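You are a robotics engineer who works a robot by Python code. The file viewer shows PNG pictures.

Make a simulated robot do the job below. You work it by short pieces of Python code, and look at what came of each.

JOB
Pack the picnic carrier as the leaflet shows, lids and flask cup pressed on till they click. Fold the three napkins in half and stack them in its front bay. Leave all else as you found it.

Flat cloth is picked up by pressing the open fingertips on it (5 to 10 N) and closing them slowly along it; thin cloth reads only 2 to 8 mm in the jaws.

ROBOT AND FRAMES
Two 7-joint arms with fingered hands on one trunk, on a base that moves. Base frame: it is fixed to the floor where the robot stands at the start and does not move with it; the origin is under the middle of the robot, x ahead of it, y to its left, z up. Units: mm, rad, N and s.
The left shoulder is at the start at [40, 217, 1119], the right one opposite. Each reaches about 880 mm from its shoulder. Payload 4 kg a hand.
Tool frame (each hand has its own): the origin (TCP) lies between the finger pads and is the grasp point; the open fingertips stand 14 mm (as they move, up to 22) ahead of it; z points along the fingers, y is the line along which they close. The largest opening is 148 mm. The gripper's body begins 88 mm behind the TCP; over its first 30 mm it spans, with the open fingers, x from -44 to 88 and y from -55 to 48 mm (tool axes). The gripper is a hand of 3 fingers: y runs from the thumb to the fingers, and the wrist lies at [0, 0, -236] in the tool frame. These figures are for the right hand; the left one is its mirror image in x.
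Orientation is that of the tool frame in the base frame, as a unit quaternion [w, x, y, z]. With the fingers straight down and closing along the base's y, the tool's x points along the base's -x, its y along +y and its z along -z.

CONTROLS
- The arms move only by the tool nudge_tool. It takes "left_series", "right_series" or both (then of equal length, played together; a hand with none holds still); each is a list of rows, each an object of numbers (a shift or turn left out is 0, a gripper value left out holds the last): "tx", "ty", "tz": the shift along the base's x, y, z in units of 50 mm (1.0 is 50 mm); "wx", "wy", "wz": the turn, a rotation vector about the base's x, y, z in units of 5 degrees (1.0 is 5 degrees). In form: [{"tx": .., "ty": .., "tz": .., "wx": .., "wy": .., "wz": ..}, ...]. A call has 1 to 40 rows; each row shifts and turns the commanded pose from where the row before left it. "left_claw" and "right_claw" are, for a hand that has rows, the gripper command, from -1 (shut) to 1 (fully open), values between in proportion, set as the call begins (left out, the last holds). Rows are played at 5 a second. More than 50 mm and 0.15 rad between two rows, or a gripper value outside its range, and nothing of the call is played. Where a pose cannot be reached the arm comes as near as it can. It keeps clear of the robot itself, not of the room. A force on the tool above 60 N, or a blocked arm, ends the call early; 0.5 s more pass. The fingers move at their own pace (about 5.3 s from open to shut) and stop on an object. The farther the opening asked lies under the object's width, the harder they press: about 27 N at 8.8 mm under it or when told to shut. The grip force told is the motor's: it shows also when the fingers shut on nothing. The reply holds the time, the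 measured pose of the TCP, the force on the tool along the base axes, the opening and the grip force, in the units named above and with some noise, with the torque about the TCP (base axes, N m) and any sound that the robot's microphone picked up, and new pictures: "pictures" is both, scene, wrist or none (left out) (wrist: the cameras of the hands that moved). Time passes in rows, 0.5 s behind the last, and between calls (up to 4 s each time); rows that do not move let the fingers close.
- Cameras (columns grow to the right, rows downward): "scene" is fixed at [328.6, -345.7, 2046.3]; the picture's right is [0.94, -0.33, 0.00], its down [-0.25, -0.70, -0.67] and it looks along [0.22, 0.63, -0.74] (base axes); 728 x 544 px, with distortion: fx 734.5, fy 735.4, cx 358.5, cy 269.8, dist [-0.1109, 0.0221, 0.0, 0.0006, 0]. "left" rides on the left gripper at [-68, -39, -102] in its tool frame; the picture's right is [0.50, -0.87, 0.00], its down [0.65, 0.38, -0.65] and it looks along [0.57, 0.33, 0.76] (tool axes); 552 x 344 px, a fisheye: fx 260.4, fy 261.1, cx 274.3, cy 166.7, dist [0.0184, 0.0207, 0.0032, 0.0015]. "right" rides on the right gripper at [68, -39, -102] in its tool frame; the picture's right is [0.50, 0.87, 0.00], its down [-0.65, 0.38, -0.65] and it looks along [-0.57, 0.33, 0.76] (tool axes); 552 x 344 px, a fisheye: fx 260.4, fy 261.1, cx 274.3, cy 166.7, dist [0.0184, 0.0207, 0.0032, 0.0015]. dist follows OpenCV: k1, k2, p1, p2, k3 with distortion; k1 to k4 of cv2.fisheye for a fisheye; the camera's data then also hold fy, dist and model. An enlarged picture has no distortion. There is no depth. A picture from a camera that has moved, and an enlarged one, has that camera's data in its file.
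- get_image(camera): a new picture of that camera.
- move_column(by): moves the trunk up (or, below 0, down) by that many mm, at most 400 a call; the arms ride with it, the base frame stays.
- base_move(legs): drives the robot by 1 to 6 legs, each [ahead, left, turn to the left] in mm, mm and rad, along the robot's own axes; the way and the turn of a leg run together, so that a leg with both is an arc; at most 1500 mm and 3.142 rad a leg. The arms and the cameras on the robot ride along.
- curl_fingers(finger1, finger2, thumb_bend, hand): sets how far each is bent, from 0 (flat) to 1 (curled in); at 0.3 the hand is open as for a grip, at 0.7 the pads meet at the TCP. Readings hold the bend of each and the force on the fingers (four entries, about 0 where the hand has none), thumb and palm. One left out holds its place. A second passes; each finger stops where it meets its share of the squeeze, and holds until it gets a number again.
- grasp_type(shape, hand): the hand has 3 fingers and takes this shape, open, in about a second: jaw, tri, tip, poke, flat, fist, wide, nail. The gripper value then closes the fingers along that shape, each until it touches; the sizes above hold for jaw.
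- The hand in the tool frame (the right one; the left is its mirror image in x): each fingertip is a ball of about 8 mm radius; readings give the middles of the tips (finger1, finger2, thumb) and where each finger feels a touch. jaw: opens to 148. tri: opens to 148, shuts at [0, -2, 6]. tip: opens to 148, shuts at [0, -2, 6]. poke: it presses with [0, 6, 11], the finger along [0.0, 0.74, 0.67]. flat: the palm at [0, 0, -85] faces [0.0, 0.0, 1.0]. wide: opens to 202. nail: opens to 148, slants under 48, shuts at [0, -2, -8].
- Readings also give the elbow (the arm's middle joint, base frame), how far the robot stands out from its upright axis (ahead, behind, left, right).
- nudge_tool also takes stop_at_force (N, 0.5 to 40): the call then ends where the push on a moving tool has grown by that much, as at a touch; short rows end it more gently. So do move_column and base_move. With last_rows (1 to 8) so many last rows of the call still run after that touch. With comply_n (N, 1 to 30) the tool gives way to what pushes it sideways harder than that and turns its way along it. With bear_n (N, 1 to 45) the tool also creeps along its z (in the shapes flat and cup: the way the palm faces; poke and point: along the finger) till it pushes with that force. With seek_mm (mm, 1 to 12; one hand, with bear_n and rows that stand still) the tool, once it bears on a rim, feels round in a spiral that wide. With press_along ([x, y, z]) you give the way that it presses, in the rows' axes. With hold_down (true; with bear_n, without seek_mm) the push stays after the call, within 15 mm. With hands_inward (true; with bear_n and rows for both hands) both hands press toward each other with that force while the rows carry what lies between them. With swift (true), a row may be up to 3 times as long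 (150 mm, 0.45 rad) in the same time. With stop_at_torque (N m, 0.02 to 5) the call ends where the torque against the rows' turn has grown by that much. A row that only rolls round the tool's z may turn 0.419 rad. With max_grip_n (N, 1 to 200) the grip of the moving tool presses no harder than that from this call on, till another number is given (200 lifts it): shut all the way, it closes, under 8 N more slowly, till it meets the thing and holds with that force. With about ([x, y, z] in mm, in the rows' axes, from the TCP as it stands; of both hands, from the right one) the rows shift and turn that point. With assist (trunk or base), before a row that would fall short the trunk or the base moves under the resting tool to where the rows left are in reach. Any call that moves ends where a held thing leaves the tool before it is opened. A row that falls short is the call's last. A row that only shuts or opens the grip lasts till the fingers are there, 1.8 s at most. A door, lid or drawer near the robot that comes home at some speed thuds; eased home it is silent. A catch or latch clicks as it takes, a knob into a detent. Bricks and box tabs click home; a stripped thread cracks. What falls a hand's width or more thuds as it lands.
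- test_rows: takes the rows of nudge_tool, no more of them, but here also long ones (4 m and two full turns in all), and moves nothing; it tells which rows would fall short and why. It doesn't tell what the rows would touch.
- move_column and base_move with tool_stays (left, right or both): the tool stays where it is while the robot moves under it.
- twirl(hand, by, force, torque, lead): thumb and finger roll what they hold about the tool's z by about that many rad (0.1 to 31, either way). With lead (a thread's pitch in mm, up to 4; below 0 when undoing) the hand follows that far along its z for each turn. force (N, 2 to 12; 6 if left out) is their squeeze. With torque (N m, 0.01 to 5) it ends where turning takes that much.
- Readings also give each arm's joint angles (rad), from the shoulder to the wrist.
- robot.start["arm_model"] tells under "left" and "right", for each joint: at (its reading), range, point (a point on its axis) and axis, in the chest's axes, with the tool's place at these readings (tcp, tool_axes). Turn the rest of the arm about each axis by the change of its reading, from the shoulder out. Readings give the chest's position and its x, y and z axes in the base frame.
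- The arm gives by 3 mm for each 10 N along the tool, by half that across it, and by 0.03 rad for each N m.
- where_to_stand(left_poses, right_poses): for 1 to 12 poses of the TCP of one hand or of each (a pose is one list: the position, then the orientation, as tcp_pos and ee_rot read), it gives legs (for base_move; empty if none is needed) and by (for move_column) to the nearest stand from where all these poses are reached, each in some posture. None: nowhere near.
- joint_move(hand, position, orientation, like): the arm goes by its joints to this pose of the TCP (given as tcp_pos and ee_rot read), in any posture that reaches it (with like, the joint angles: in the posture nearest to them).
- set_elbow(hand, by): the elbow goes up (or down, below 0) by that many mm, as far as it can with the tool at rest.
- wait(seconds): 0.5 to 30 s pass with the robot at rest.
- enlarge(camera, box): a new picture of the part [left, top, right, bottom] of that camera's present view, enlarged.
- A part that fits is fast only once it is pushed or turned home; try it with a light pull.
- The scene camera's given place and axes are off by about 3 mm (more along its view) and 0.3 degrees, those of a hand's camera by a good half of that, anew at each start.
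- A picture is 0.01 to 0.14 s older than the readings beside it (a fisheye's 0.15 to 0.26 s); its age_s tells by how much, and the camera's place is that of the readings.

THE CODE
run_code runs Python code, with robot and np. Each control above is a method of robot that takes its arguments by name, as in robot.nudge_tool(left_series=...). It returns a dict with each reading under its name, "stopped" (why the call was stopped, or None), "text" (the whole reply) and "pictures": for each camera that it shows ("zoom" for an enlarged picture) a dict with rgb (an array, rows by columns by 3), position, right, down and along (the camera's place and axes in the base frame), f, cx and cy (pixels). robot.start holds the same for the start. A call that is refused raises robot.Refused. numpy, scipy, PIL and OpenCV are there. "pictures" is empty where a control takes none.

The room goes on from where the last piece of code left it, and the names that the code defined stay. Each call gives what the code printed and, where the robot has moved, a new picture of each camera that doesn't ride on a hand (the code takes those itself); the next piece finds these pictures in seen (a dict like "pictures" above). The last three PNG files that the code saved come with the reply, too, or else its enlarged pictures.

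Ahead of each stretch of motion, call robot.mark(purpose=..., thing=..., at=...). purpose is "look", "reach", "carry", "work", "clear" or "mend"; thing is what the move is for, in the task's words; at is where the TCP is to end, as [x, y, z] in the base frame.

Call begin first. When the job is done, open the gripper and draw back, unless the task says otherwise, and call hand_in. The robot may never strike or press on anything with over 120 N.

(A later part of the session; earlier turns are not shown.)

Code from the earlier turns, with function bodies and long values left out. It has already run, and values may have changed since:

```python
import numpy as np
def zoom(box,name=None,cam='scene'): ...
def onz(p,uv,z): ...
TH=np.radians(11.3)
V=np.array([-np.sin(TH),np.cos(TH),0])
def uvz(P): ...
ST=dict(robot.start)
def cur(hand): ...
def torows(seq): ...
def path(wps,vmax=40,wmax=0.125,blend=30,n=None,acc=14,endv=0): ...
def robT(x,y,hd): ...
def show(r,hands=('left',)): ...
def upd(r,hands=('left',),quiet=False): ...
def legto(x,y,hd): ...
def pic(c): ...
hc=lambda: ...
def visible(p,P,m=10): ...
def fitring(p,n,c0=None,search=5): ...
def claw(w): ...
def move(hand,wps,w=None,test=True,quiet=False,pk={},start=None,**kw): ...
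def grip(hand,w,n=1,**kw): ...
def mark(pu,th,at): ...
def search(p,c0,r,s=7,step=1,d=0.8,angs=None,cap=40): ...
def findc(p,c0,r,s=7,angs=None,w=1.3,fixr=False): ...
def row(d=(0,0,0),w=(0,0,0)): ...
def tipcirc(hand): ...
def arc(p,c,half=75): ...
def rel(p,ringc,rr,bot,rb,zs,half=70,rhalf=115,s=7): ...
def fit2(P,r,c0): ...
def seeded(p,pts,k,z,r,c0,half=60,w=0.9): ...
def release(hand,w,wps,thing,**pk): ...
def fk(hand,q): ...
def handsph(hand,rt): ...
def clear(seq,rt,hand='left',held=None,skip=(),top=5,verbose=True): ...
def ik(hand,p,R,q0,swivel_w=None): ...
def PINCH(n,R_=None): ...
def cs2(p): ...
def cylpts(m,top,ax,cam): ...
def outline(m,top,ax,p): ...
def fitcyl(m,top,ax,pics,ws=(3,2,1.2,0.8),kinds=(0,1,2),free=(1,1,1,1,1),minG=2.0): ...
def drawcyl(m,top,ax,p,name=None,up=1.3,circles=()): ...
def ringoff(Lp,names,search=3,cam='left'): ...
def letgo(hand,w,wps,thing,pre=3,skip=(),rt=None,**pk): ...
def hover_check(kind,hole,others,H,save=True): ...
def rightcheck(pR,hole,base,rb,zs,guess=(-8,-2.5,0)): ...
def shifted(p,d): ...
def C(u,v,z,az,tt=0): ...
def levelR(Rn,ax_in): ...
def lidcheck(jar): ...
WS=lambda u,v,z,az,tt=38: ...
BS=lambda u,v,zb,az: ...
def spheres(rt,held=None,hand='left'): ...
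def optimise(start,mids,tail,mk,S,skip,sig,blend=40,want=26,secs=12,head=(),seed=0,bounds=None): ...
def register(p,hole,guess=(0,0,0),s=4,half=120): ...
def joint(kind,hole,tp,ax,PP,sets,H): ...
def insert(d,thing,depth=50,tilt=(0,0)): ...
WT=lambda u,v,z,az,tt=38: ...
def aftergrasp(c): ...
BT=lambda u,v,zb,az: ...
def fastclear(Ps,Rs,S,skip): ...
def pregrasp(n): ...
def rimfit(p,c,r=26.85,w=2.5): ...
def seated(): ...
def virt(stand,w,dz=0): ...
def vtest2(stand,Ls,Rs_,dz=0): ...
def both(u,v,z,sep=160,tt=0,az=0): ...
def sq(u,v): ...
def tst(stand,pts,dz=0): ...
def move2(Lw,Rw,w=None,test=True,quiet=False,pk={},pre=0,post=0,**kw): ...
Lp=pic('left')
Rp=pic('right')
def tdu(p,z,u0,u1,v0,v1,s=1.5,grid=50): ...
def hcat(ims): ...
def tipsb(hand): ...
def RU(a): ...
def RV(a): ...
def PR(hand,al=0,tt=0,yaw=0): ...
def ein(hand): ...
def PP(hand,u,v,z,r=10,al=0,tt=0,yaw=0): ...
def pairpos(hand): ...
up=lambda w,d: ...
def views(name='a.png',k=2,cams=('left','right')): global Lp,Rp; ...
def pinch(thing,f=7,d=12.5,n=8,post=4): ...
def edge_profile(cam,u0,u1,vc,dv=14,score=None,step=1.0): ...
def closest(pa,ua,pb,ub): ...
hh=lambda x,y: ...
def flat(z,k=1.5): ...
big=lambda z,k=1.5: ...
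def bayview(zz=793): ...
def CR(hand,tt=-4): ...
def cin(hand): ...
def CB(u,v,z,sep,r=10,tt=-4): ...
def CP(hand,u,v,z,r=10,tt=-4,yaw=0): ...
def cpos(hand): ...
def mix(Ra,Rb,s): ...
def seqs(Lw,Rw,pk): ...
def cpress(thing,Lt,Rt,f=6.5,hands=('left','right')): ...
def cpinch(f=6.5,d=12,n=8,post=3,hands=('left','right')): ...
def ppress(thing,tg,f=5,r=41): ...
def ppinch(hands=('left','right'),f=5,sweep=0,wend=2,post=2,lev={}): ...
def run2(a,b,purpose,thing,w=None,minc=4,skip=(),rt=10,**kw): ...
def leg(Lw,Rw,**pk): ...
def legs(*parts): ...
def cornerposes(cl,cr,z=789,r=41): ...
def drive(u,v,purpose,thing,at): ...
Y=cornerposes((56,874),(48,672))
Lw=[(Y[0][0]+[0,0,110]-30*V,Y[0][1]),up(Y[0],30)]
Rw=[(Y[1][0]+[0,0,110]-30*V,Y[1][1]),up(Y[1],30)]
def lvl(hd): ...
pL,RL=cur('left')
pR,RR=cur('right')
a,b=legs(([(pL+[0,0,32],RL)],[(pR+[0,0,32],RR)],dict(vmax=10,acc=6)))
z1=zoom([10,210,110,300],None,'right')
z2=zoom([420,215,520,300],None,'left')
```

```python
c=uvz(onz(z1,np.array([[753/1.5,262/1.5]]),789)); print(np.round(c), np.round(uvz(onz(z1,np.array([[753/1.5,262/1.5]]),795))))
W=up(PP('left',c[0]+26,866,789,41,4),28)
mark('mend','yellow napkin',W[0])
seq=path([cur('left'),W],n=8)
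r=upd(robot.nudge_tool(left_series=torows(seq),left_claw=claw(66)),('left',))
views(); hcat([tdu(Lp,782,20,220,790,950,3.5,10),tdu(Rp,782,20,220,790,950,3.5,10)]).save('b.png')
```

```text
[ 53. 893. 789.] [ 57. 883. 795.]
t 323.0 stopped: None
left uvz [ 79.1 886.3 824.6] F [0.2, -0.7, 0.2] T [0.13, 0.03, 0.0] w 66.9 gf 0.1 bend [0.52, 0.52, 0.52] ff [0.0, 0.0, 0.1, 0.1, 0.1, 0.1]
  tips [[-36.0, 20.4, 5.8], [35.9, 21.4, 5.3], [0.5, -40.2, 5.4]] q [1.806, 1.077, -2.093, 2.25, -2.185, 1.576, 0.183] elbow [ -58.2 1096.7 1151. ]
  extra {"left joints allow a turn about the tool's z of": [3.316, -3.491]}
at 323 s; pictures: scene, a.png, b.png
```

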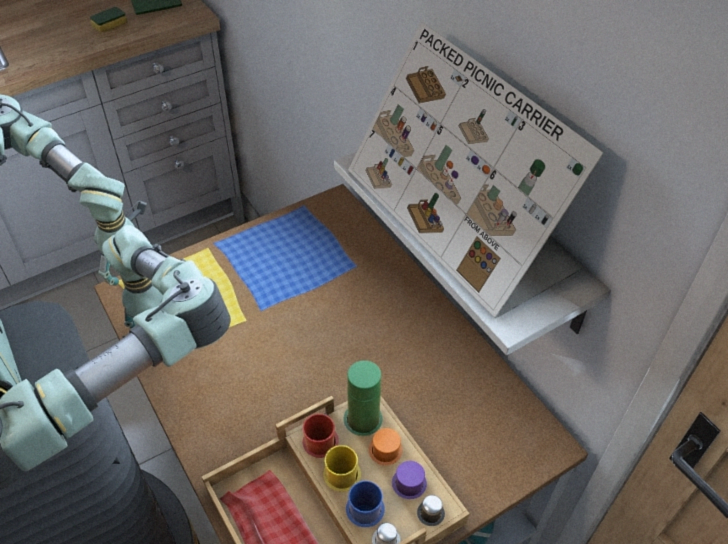

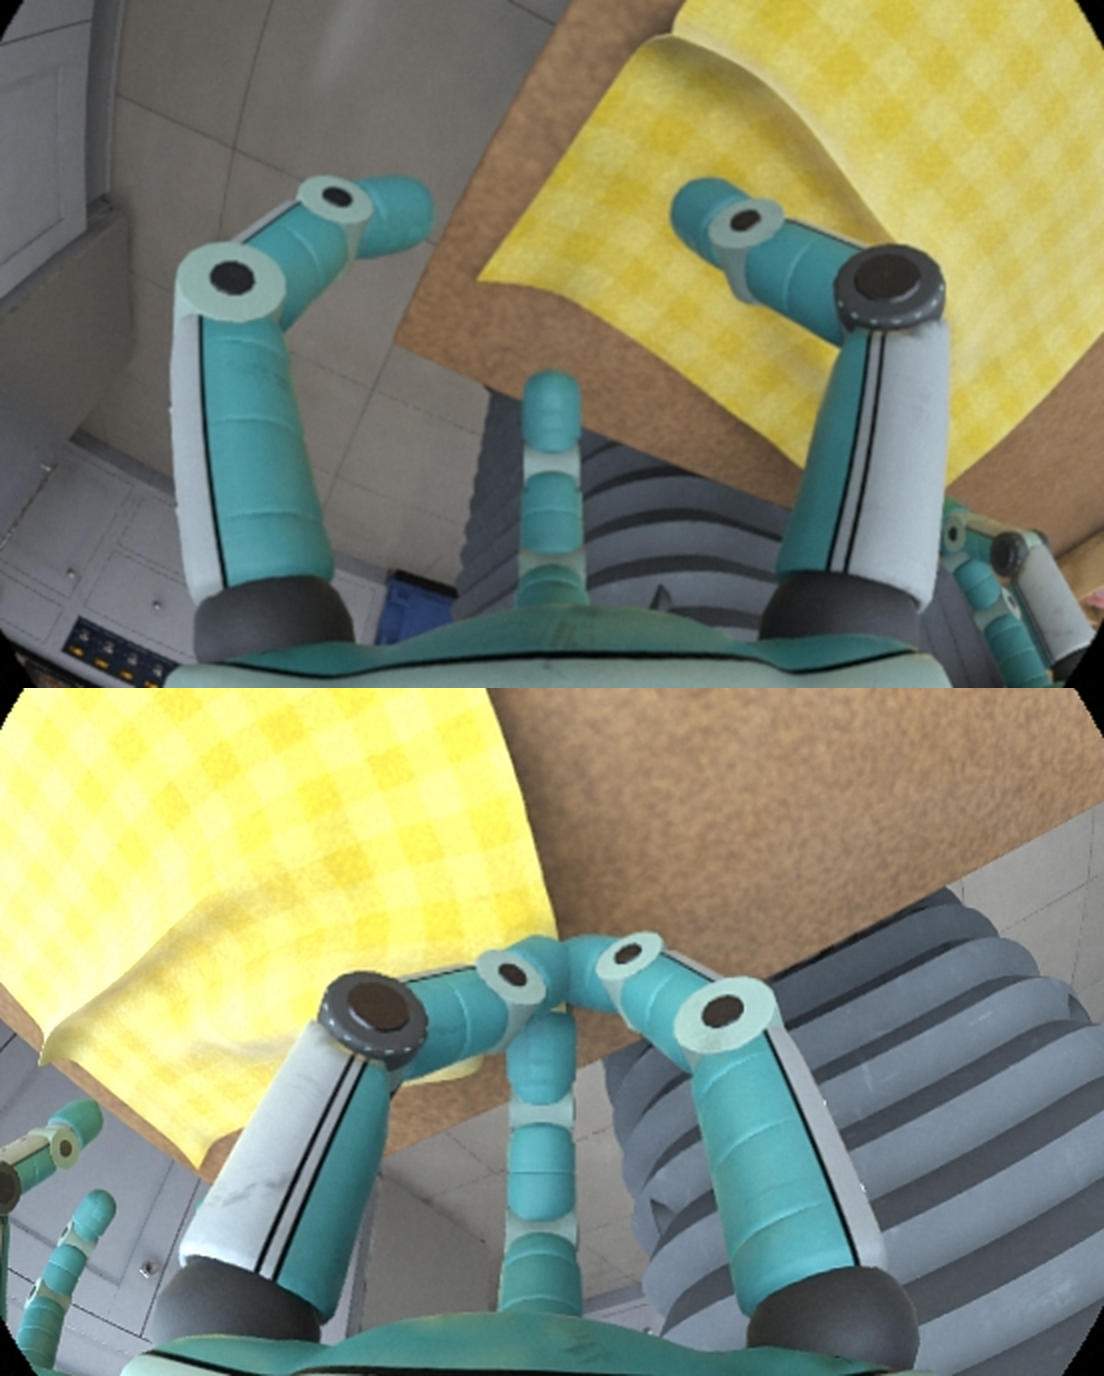

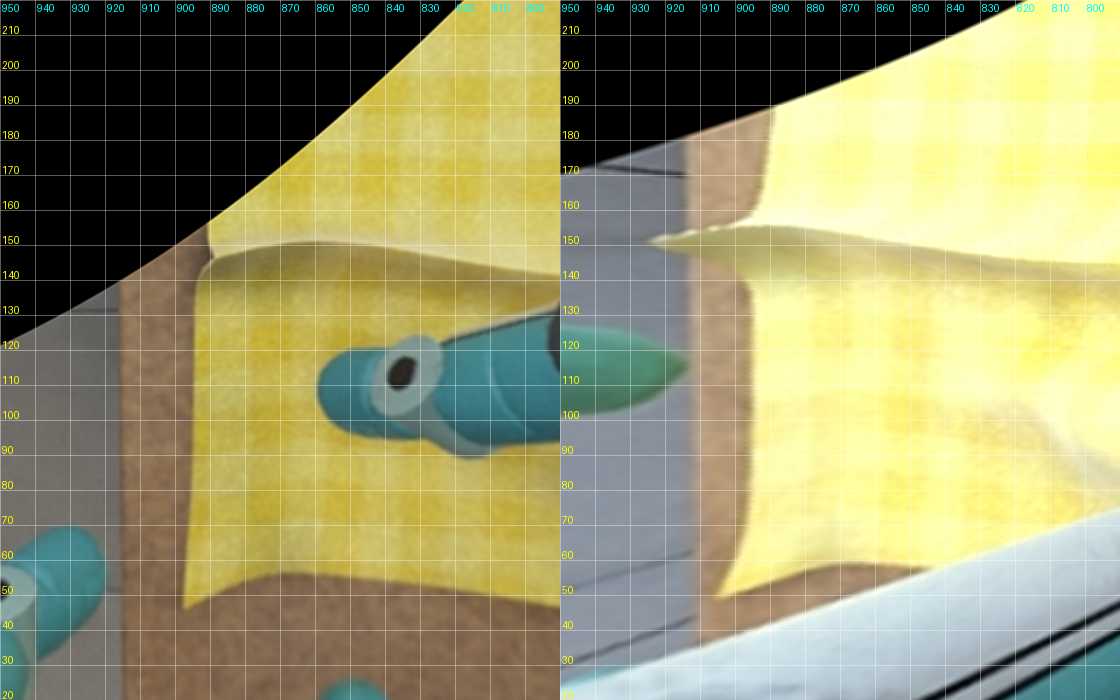

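```python
r=ppress('yellow napkin',{'left':(84,873,0,-0.2)},f=6)
r=ppinch(hands=('left',),f=6,sweep=22)
views()
z1=zoom([200,60,360,220],None,'left'); z2=zoom([10,190,120,290],None,'right'); hcat([big(z1),big(z2)]).save('b.png')
```

```text
t 325.9 stopped: None
left uvz [ 84.  892.6 795.7] F [-0.3, -0.7, 6.3] T [-0.06, -0.01, 0.05] w 67.2 gf 0.1 bend [0.52, 0.52, 0.52] ff [0.0, 3.3, 0.1, 0.0, 0.0, 0.0]
  tips [[-36.0, 20.4, 5.8], [35.9, 21.4, 5.3], [0.5, -40.2, 5.4]] q [1.73, 1.072, -2.103, 2.194, -2.213, 1.513, 0.18] elbow [ -55.3 1096.1 1136. ]
  extra {'left_mean force': [-0.06, -0.46, 2.58], 'left_touch': [None, [38.4, 17.3, 15.1], None], 'right_mean force': [0.16, 0.21, -0.49], "left joints allow a turn about the tool's z of": [3.316, -3.491]}
left [[84.3, 934.3, 792.7], [47.5, 872.6, 789.3], [118.6, 872.6, 788.7]]
t 329.4 stopped: None
left uvz [103.3 874.6 797.6] F [-5.7, -2.8, 10.8] T [-0.1, 0.26, -0.02] w 10.1 gf 0.0 bend [0.72, 0.65, 0.62] ff [0.0, 9.8, 0.0, 0.1, 0.0, 0.1]
  tips [[-2.2, -1.2, 6.1], [11.9, 10.0, 8.8], [0.5, -21.9, 4.7]] q [1.714, 0.991, -2.072, 2.128, -2.171, 1.518, 0.178] elbow [ -31.2 1079.  1137. ]
  extra {'left_mean force': [-5.21, -1.93, 8.83], 'left_touch': [None, [12.9, 7.0, 18.2], None], 'right_mean force': [0.12, 0.3, -0.43], "left joints allow a turn about the tool's z of": [3.316, -3.491]}
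left [[105.3, 876.3, 791.6], [88.5, 869.9, 788.7], [121.9, 863.6, 791.9]]
at 331 s; pictures: scene, a.png, b.png
```

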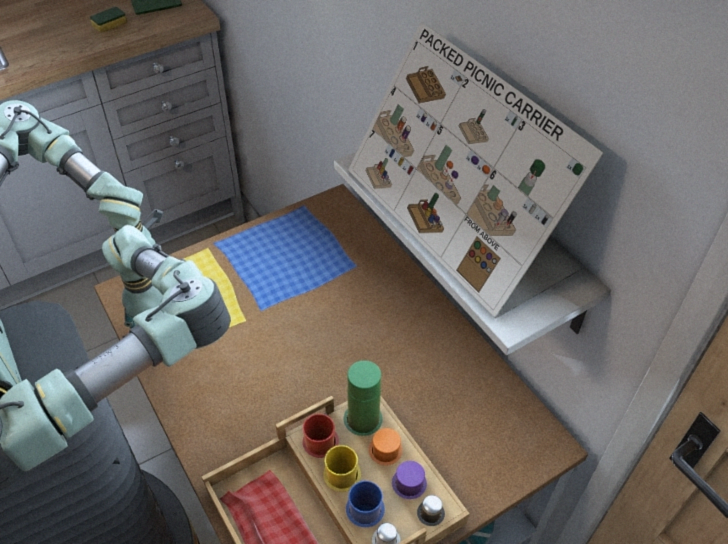

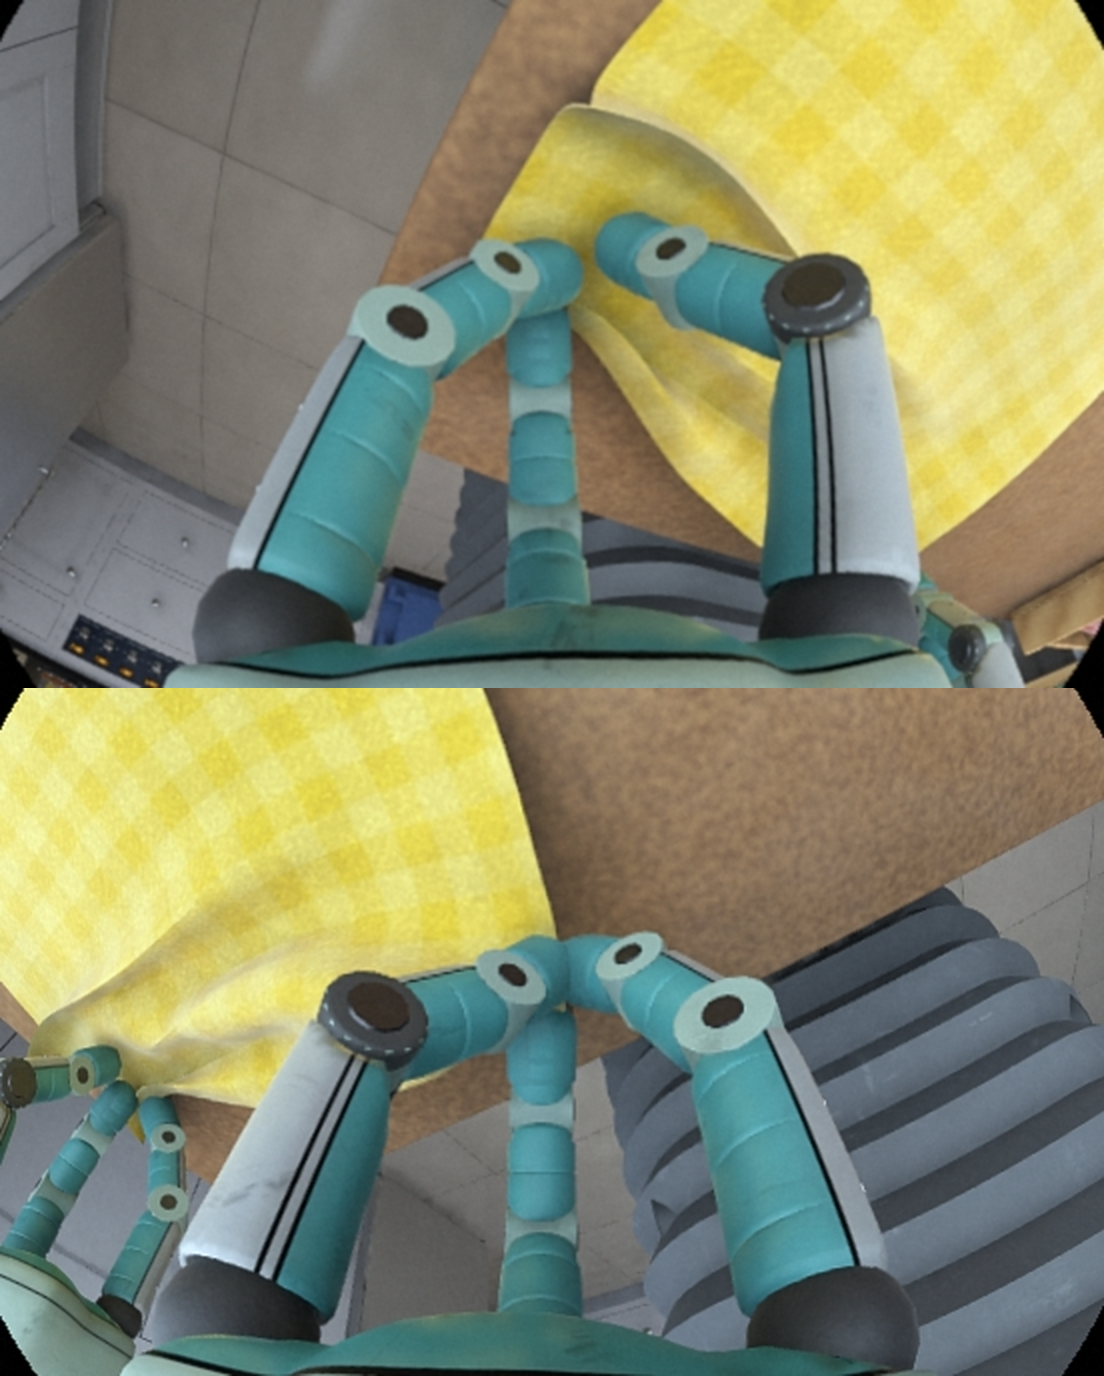

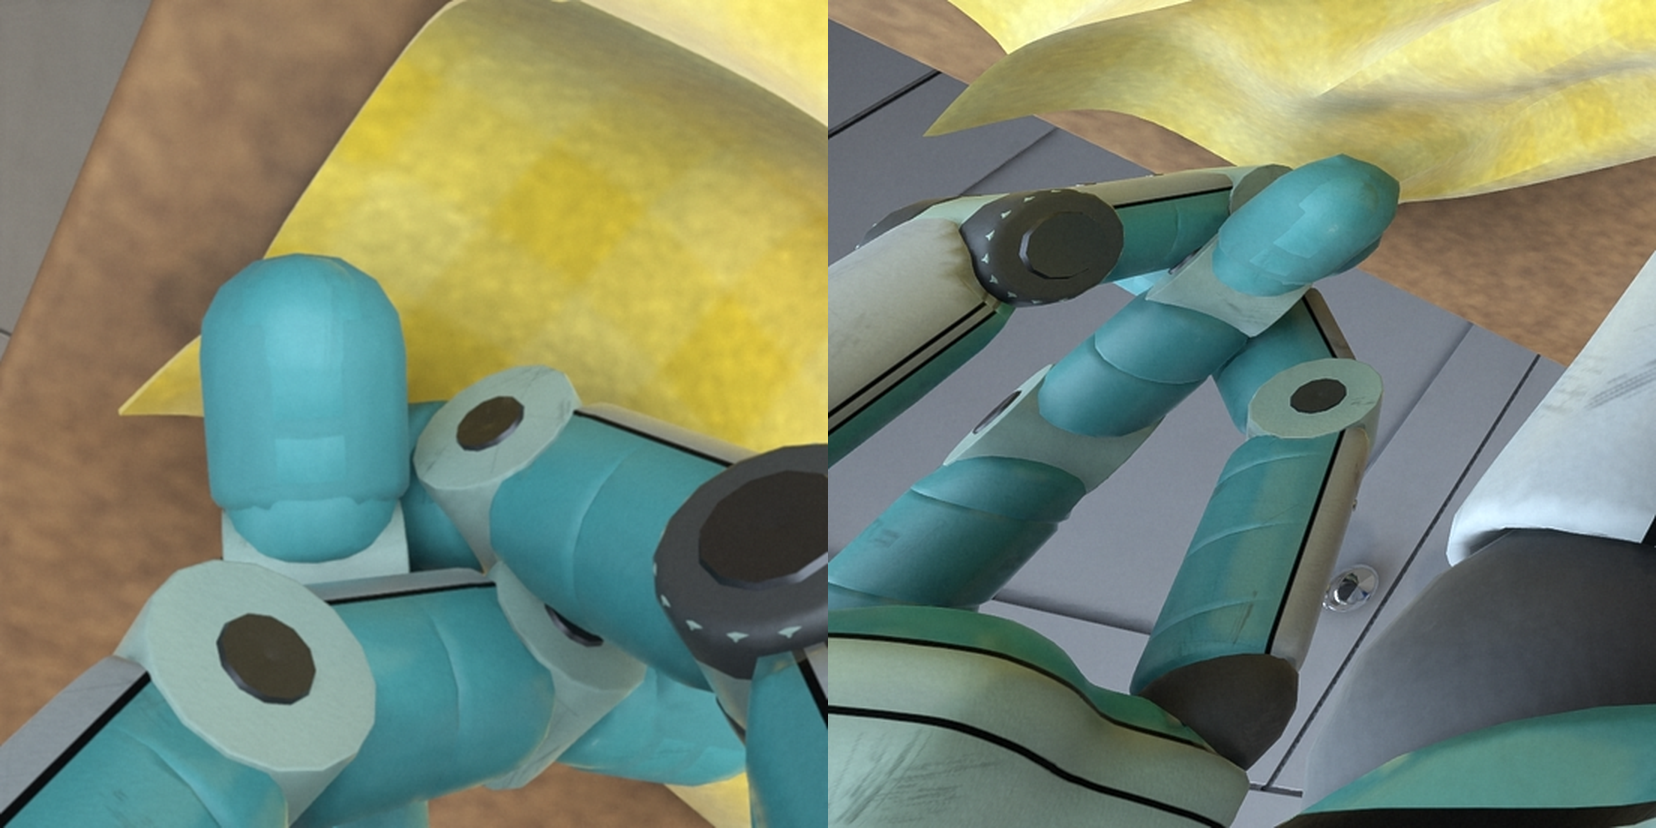

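```python
pL,RL=cur('left')
W=up(PP('left',104,872,789,38,4),34)
mark('mend','yellow napkin',W[0])
rows=torows(path([cur('left'),(pL+[0,0,34],RL)],vmax=20,acc=20))+torows(path([(pL+[0,0,34],RL),W],n=5))+[row()]*3
r=upd(robot.nudge_tool(left_series=rows,left_claw=claw(60)),('left',))
views(); hcat([tdu(Lp,782,20,220,790,950,3.5,10),tdu(Rp,782,20,220,790,950,3.5,10)]).save('b.png')
```

```text
t 334.0 stopped: None
left uvz [106.5 892.  826.8] F [0.3, -0.6, 0.5] T [0.11, 0.06, 0.01] w 58.8 gf 0.0 bend [0.54, 0.54, 0.54] ff [0.1, 0.1, 0.0, 0.0, 0.0, 0.0]
  tips [[-33.8, 18.7, 6.6], [33.2, 18.8, 6.0], [0.1, -38.0, 5.7]] q [1.794, 1.051, -2.065, 2.149, -2.152, 1.578, 0.105] elbow [ -50. 1092. 1152.]
  extra {'left_mean force': [0.06, -0.73, 0.4], 'right_mean force': [0.07, 0.36, -0.42], "left joints allow a turn about the tool's z of": [3.142, -3.491]}
at 334 s; pictures: scene, a.png, b.png
```

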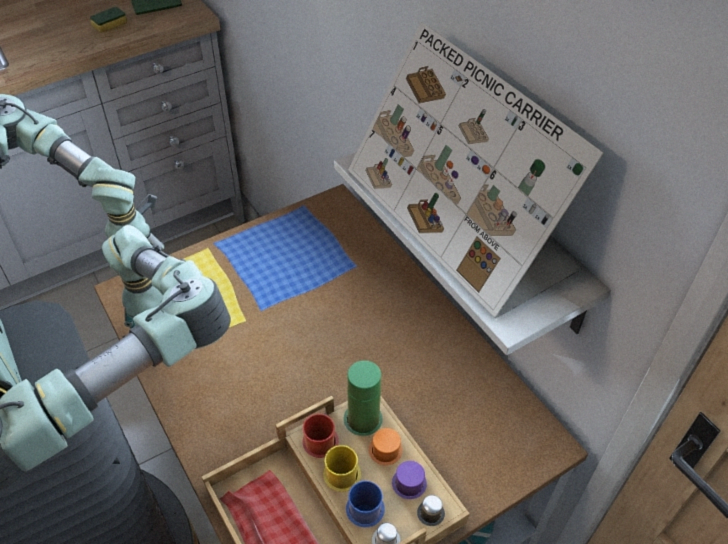

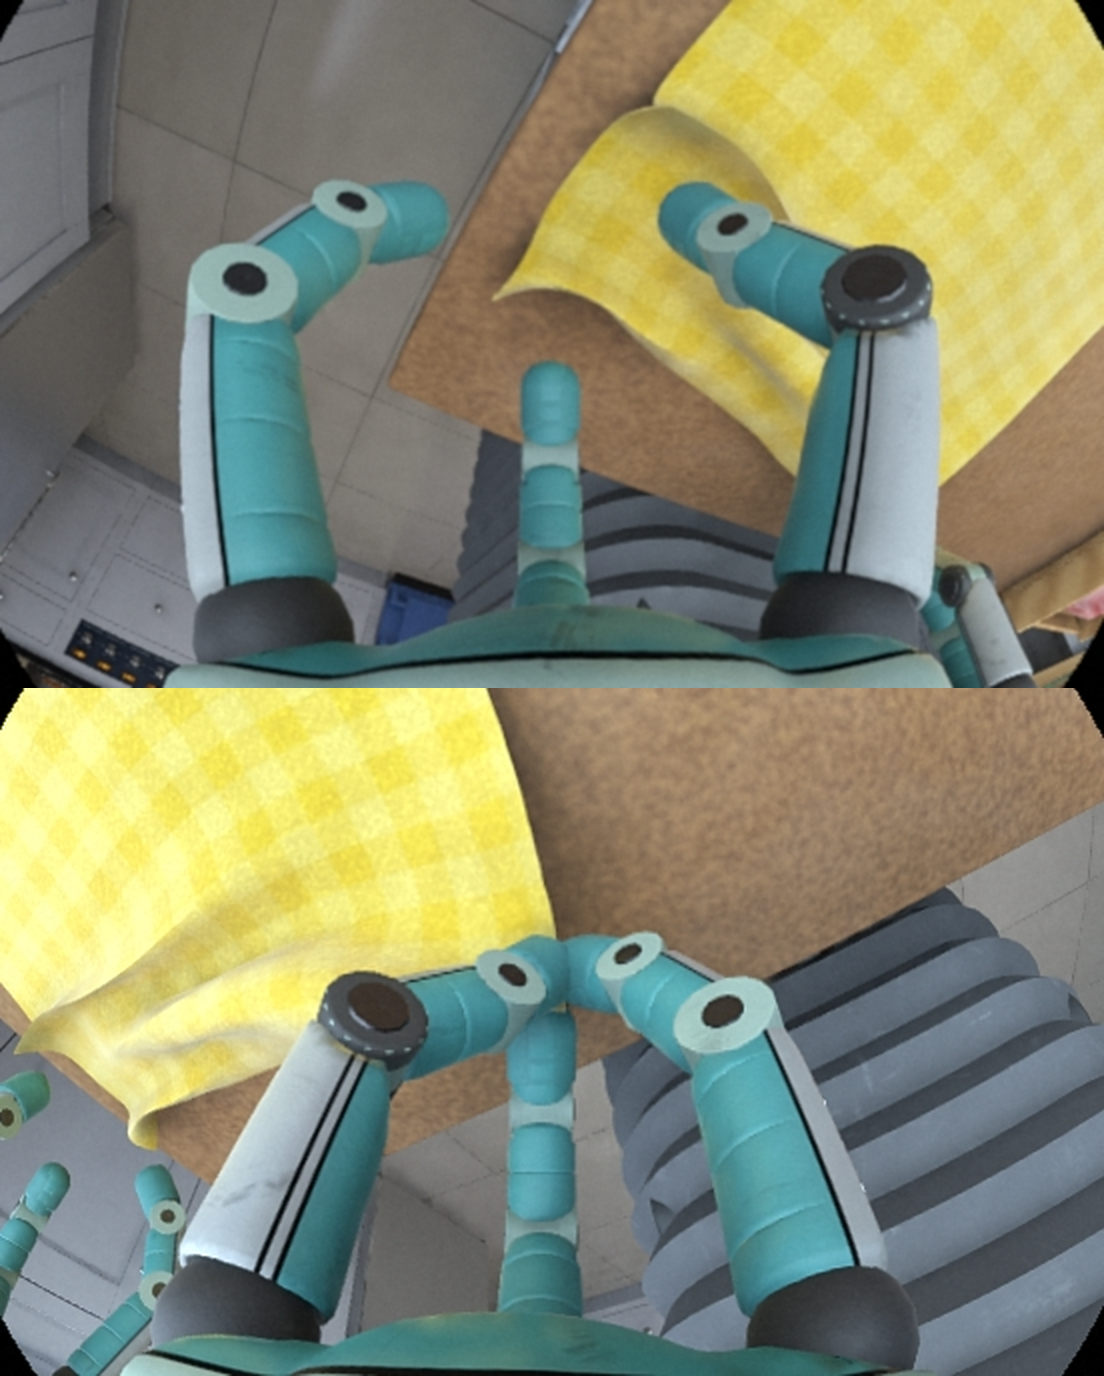

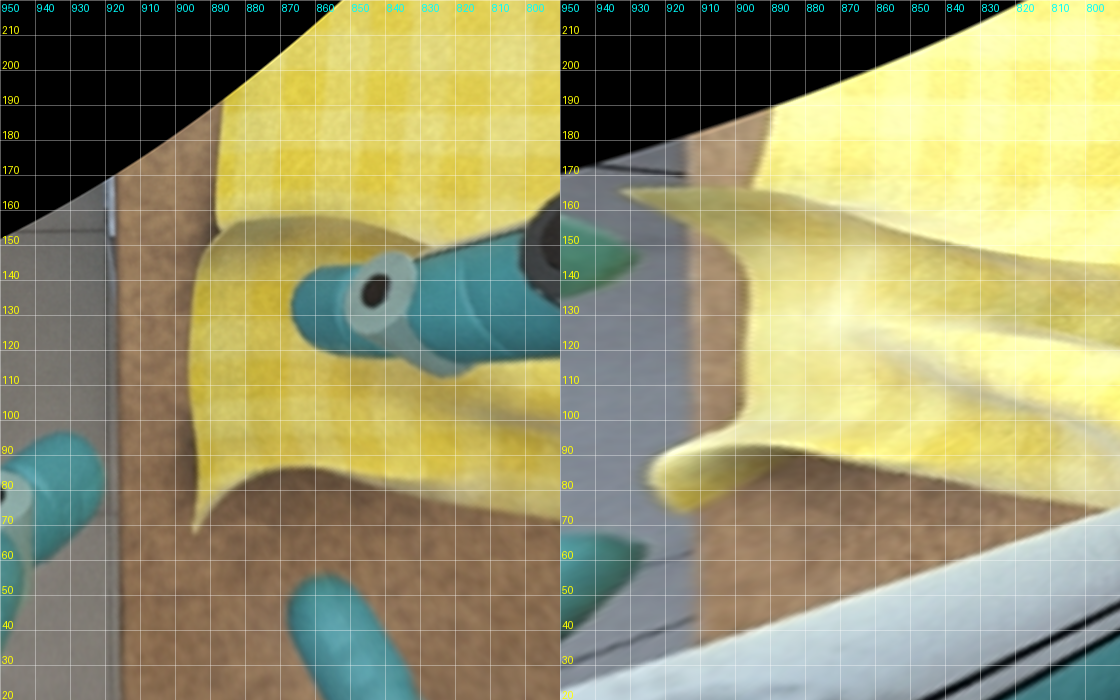

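```python
print(closest(Lp,hh(492,299),Rp,hh(152,461)), closest(Lp,hh(520,268),Rp,hh(130,448)))
z1=zoom([225,105,325,185],None,'left'); z2=zoom([40,180,110,250],None,'right'); hcat([big(z1),big(z2)]).save('b.png')
```

```text
(array([ 78.2, 896.9, 793.8]), np.float64(3.3)) (array([ 93. , 895.1, 795.6]), np.float64(0.7))
at 334 s; pictures: b.png
```

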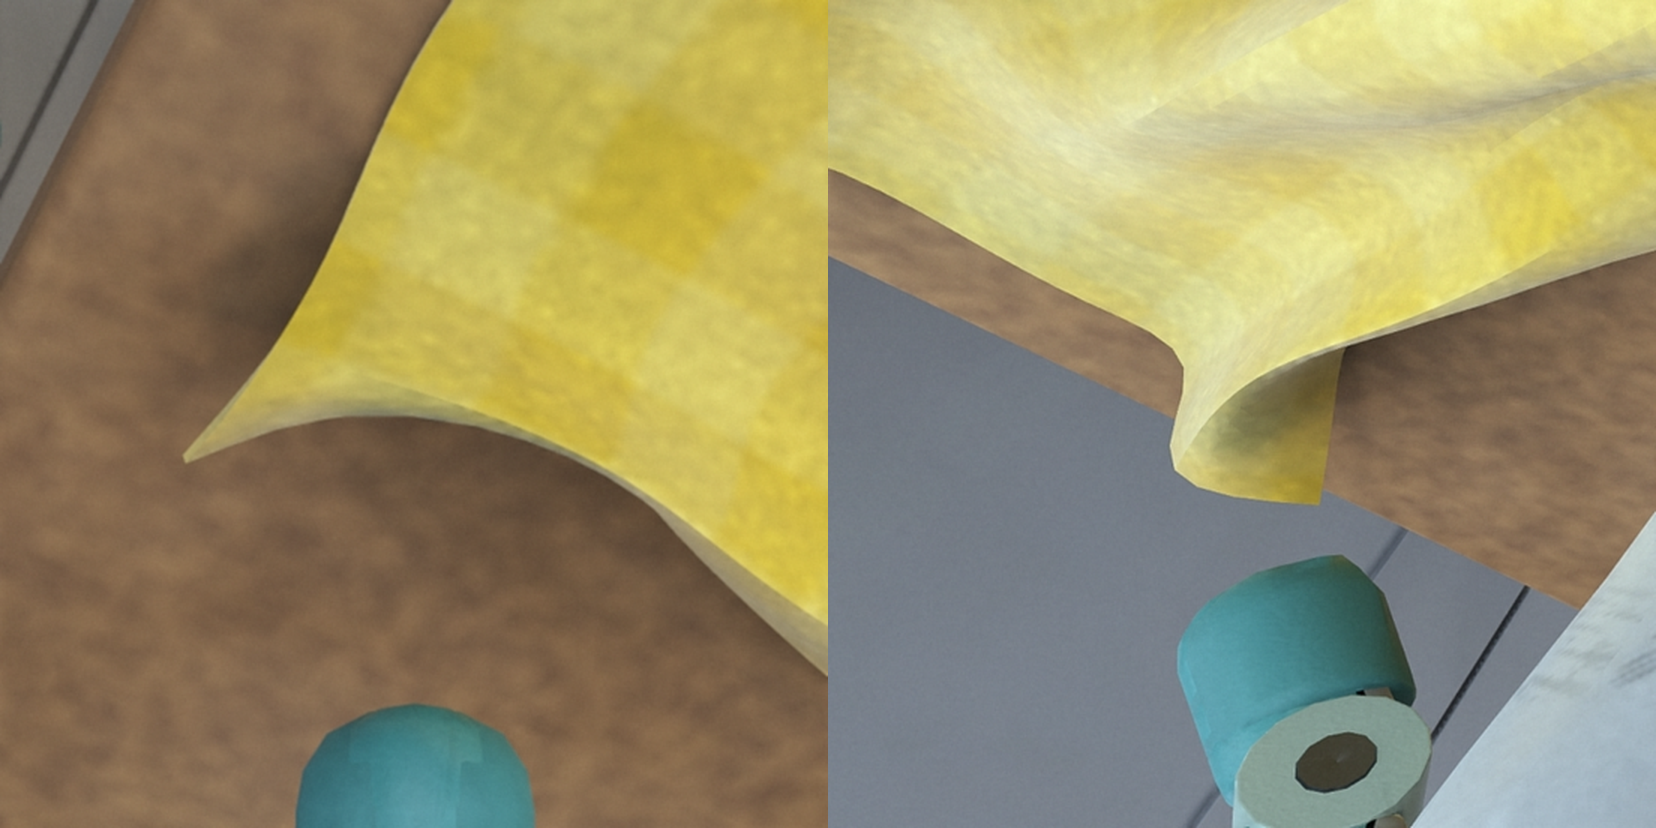

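```python
W=PP('left',86,886,789.8,30,4,-1.0)
mark('mend','yellow napkin',W[0])
seq=path([cur('left'),up(W,14),W],vmax=12,acc=6,blend=8)
r=upd(robot.nudge_tool(left_series=torows(seq),left_claw=claw(44)),('left',)); print(np.round(uvz(tipsb('left')),1).tolist())
e=cur('left')[1]@ein('left')
r=upd(robot.nudge_tool(left_series=[row(e*10.5/8)]*8+[row()]*3,left_claw=claw(2)),('left',)); print(np.round(uvz(tipsb('left')),1).tolist())
views()
z1=zoom([200,60,360,220],None,'left'); z2=zoom([10,190,120,290],None,'right'); hcat([big(z1),big(z2)]).save('b.png')
```

```text
t 335.7 stopped: None
left uvz [ 85.8 900.5 796.6] F [0.1, -0.6, 0.3] T [0.11, 0.01, 0.01] w 43.7 gf 0.0 bend [0.58, 0.58, 0.58] ff [0.1, 0.0, 0.1, 0.0, 0.0, 0.1]
  tips [[-25.7, 15.5, 5.8], [26.9, 15.1, 6.2], [0.4, -30.0, 6.5]] q [1.724, 1.089, -2.087, 2.173, -2.201, 1.529, 0.131] elbow [ -59.8 1099.  1135. ]
  extra {"left joints allow a turn about the tool's z of": [3.316, -3.491]}
[[85.1, 930.9, 792.8], [59.2, 885.2, 789.8], [111.5, 885.7, 788.7]]
t 338.3 stopped: None
left uvz [ 86.7 889.1 797. ] F [0.3, -0.8, 3.0] T [0.08, 0.01, -0.01] w 0.0 gf 27.4 bend [0.7, 0.68, 0.7] ff [0.1, 2.4, 0.0, 0.0, 0.1, 0.1]
  tips [[-7.0, 1.0, 6.2], [6.6, 7.3, 8.6], [-0.4, -3.1, 5.7]] q [1.716, 1.061, -2.075, 2.182, -2.204, 1.532, 0.164] elbow [ -51.8 1093.3 1135. ]
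  extra {'left_mean force': [0.12, 0.22, 3.16], 'left_touch': [None, [8.4, 3.0, 16.8], None], 'right_mean force': [0.09, 0.32, -0.37], "left joints allow a turn about the tool's z of": [3.316, -3.491]}
[[89.3, 896.1, 791.2], [77.0, 887.7, 788.4], [89.5, 888.3, 791.2]]
at 339 s; pictures: scene, a.png, b.png
```

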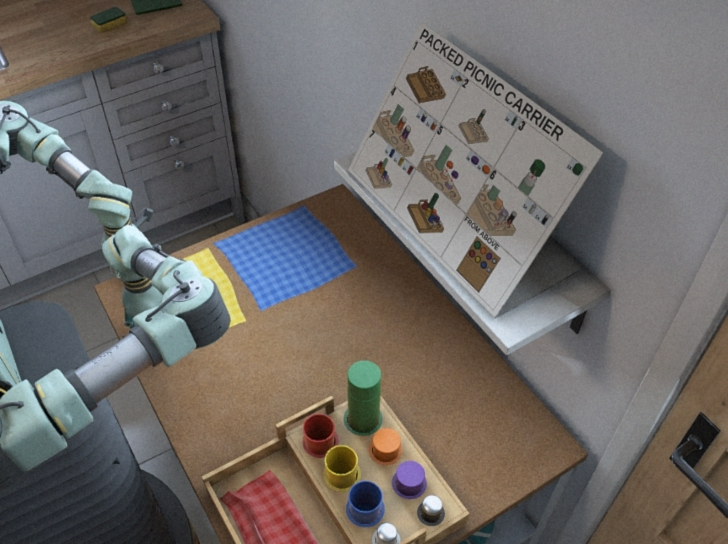

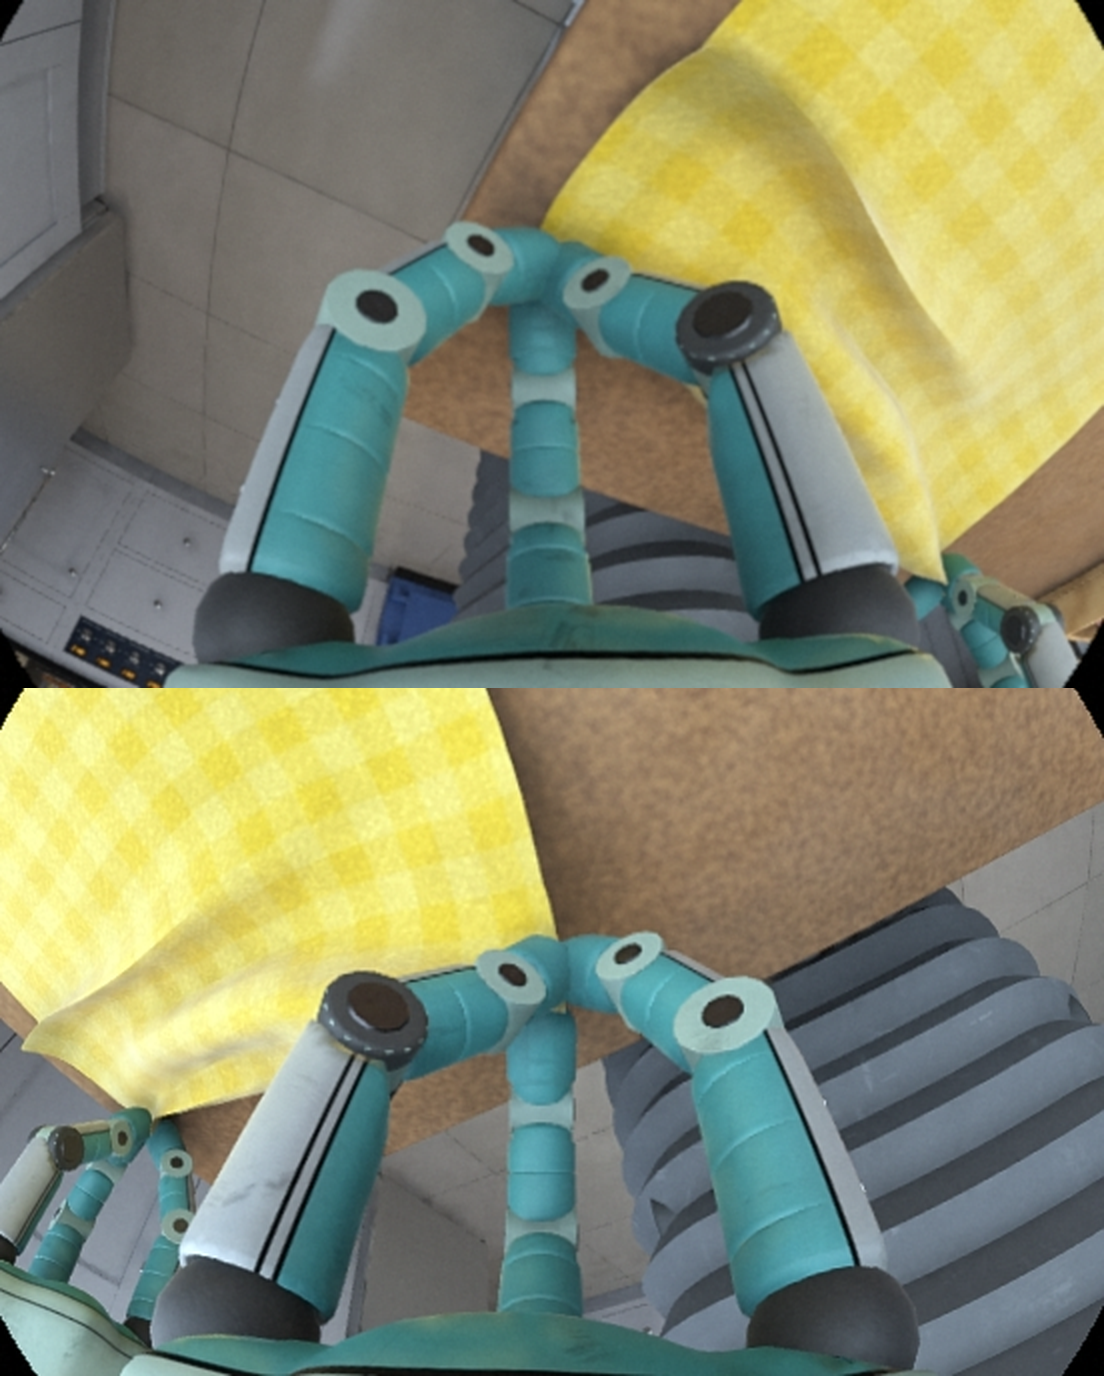

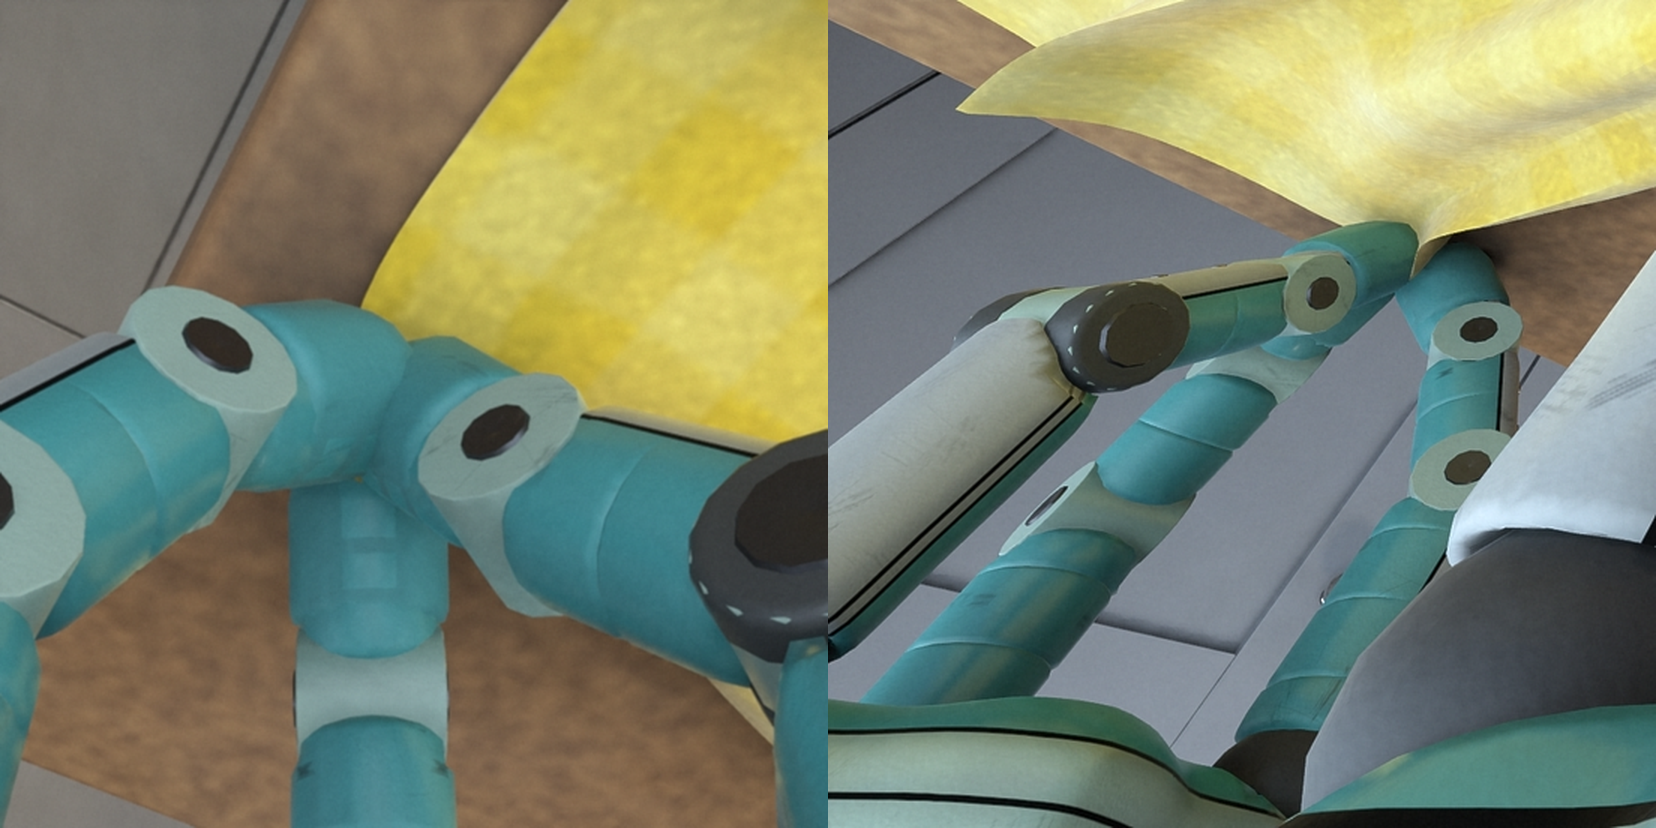

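```python
pL,RL=cur('left')
mark('work','yellow napkin',pL+[0,0,32])
r=upd(robot.nudge_tool(left_series=torows(path([(pL,RL),(pL+[0,0,32]-2*V,RL)],vmax=10,acc=6))),('left',))
views()
z1=zoom([200,60,360,220],None,'left'); z2=zoom([10,210,120,310],None,'right'); hcat([big(z1),big(z2)]).save('b.png')
```

```text
t 340.2 stopped: None
left uvz [ 86.4 888.  827.7] F [0.0, -0.4, 0.3] T [0.08, -0.01, -0.01] w 0.0 gf 26.9 bend [0.7, 0.68, 0.7] ff [0.0, 0.0, 0.1, 0.1, 0.0, 0.0]
  tips [[-6.7, 1.6, 6.0], [6.6, 7.3, 8.6], [-0.4, -3.1, 5.7]] q [1.787, 1.073, -2.051, 2.208, -2.159, 1.604, 0.127] elbow [ -56.3 1096.3 1149. ]
  extra {"left joints allow a turn about the tool's z of": [3.316, -3.491]}
at 340 s; pictures: scene, a.png, b.png
```

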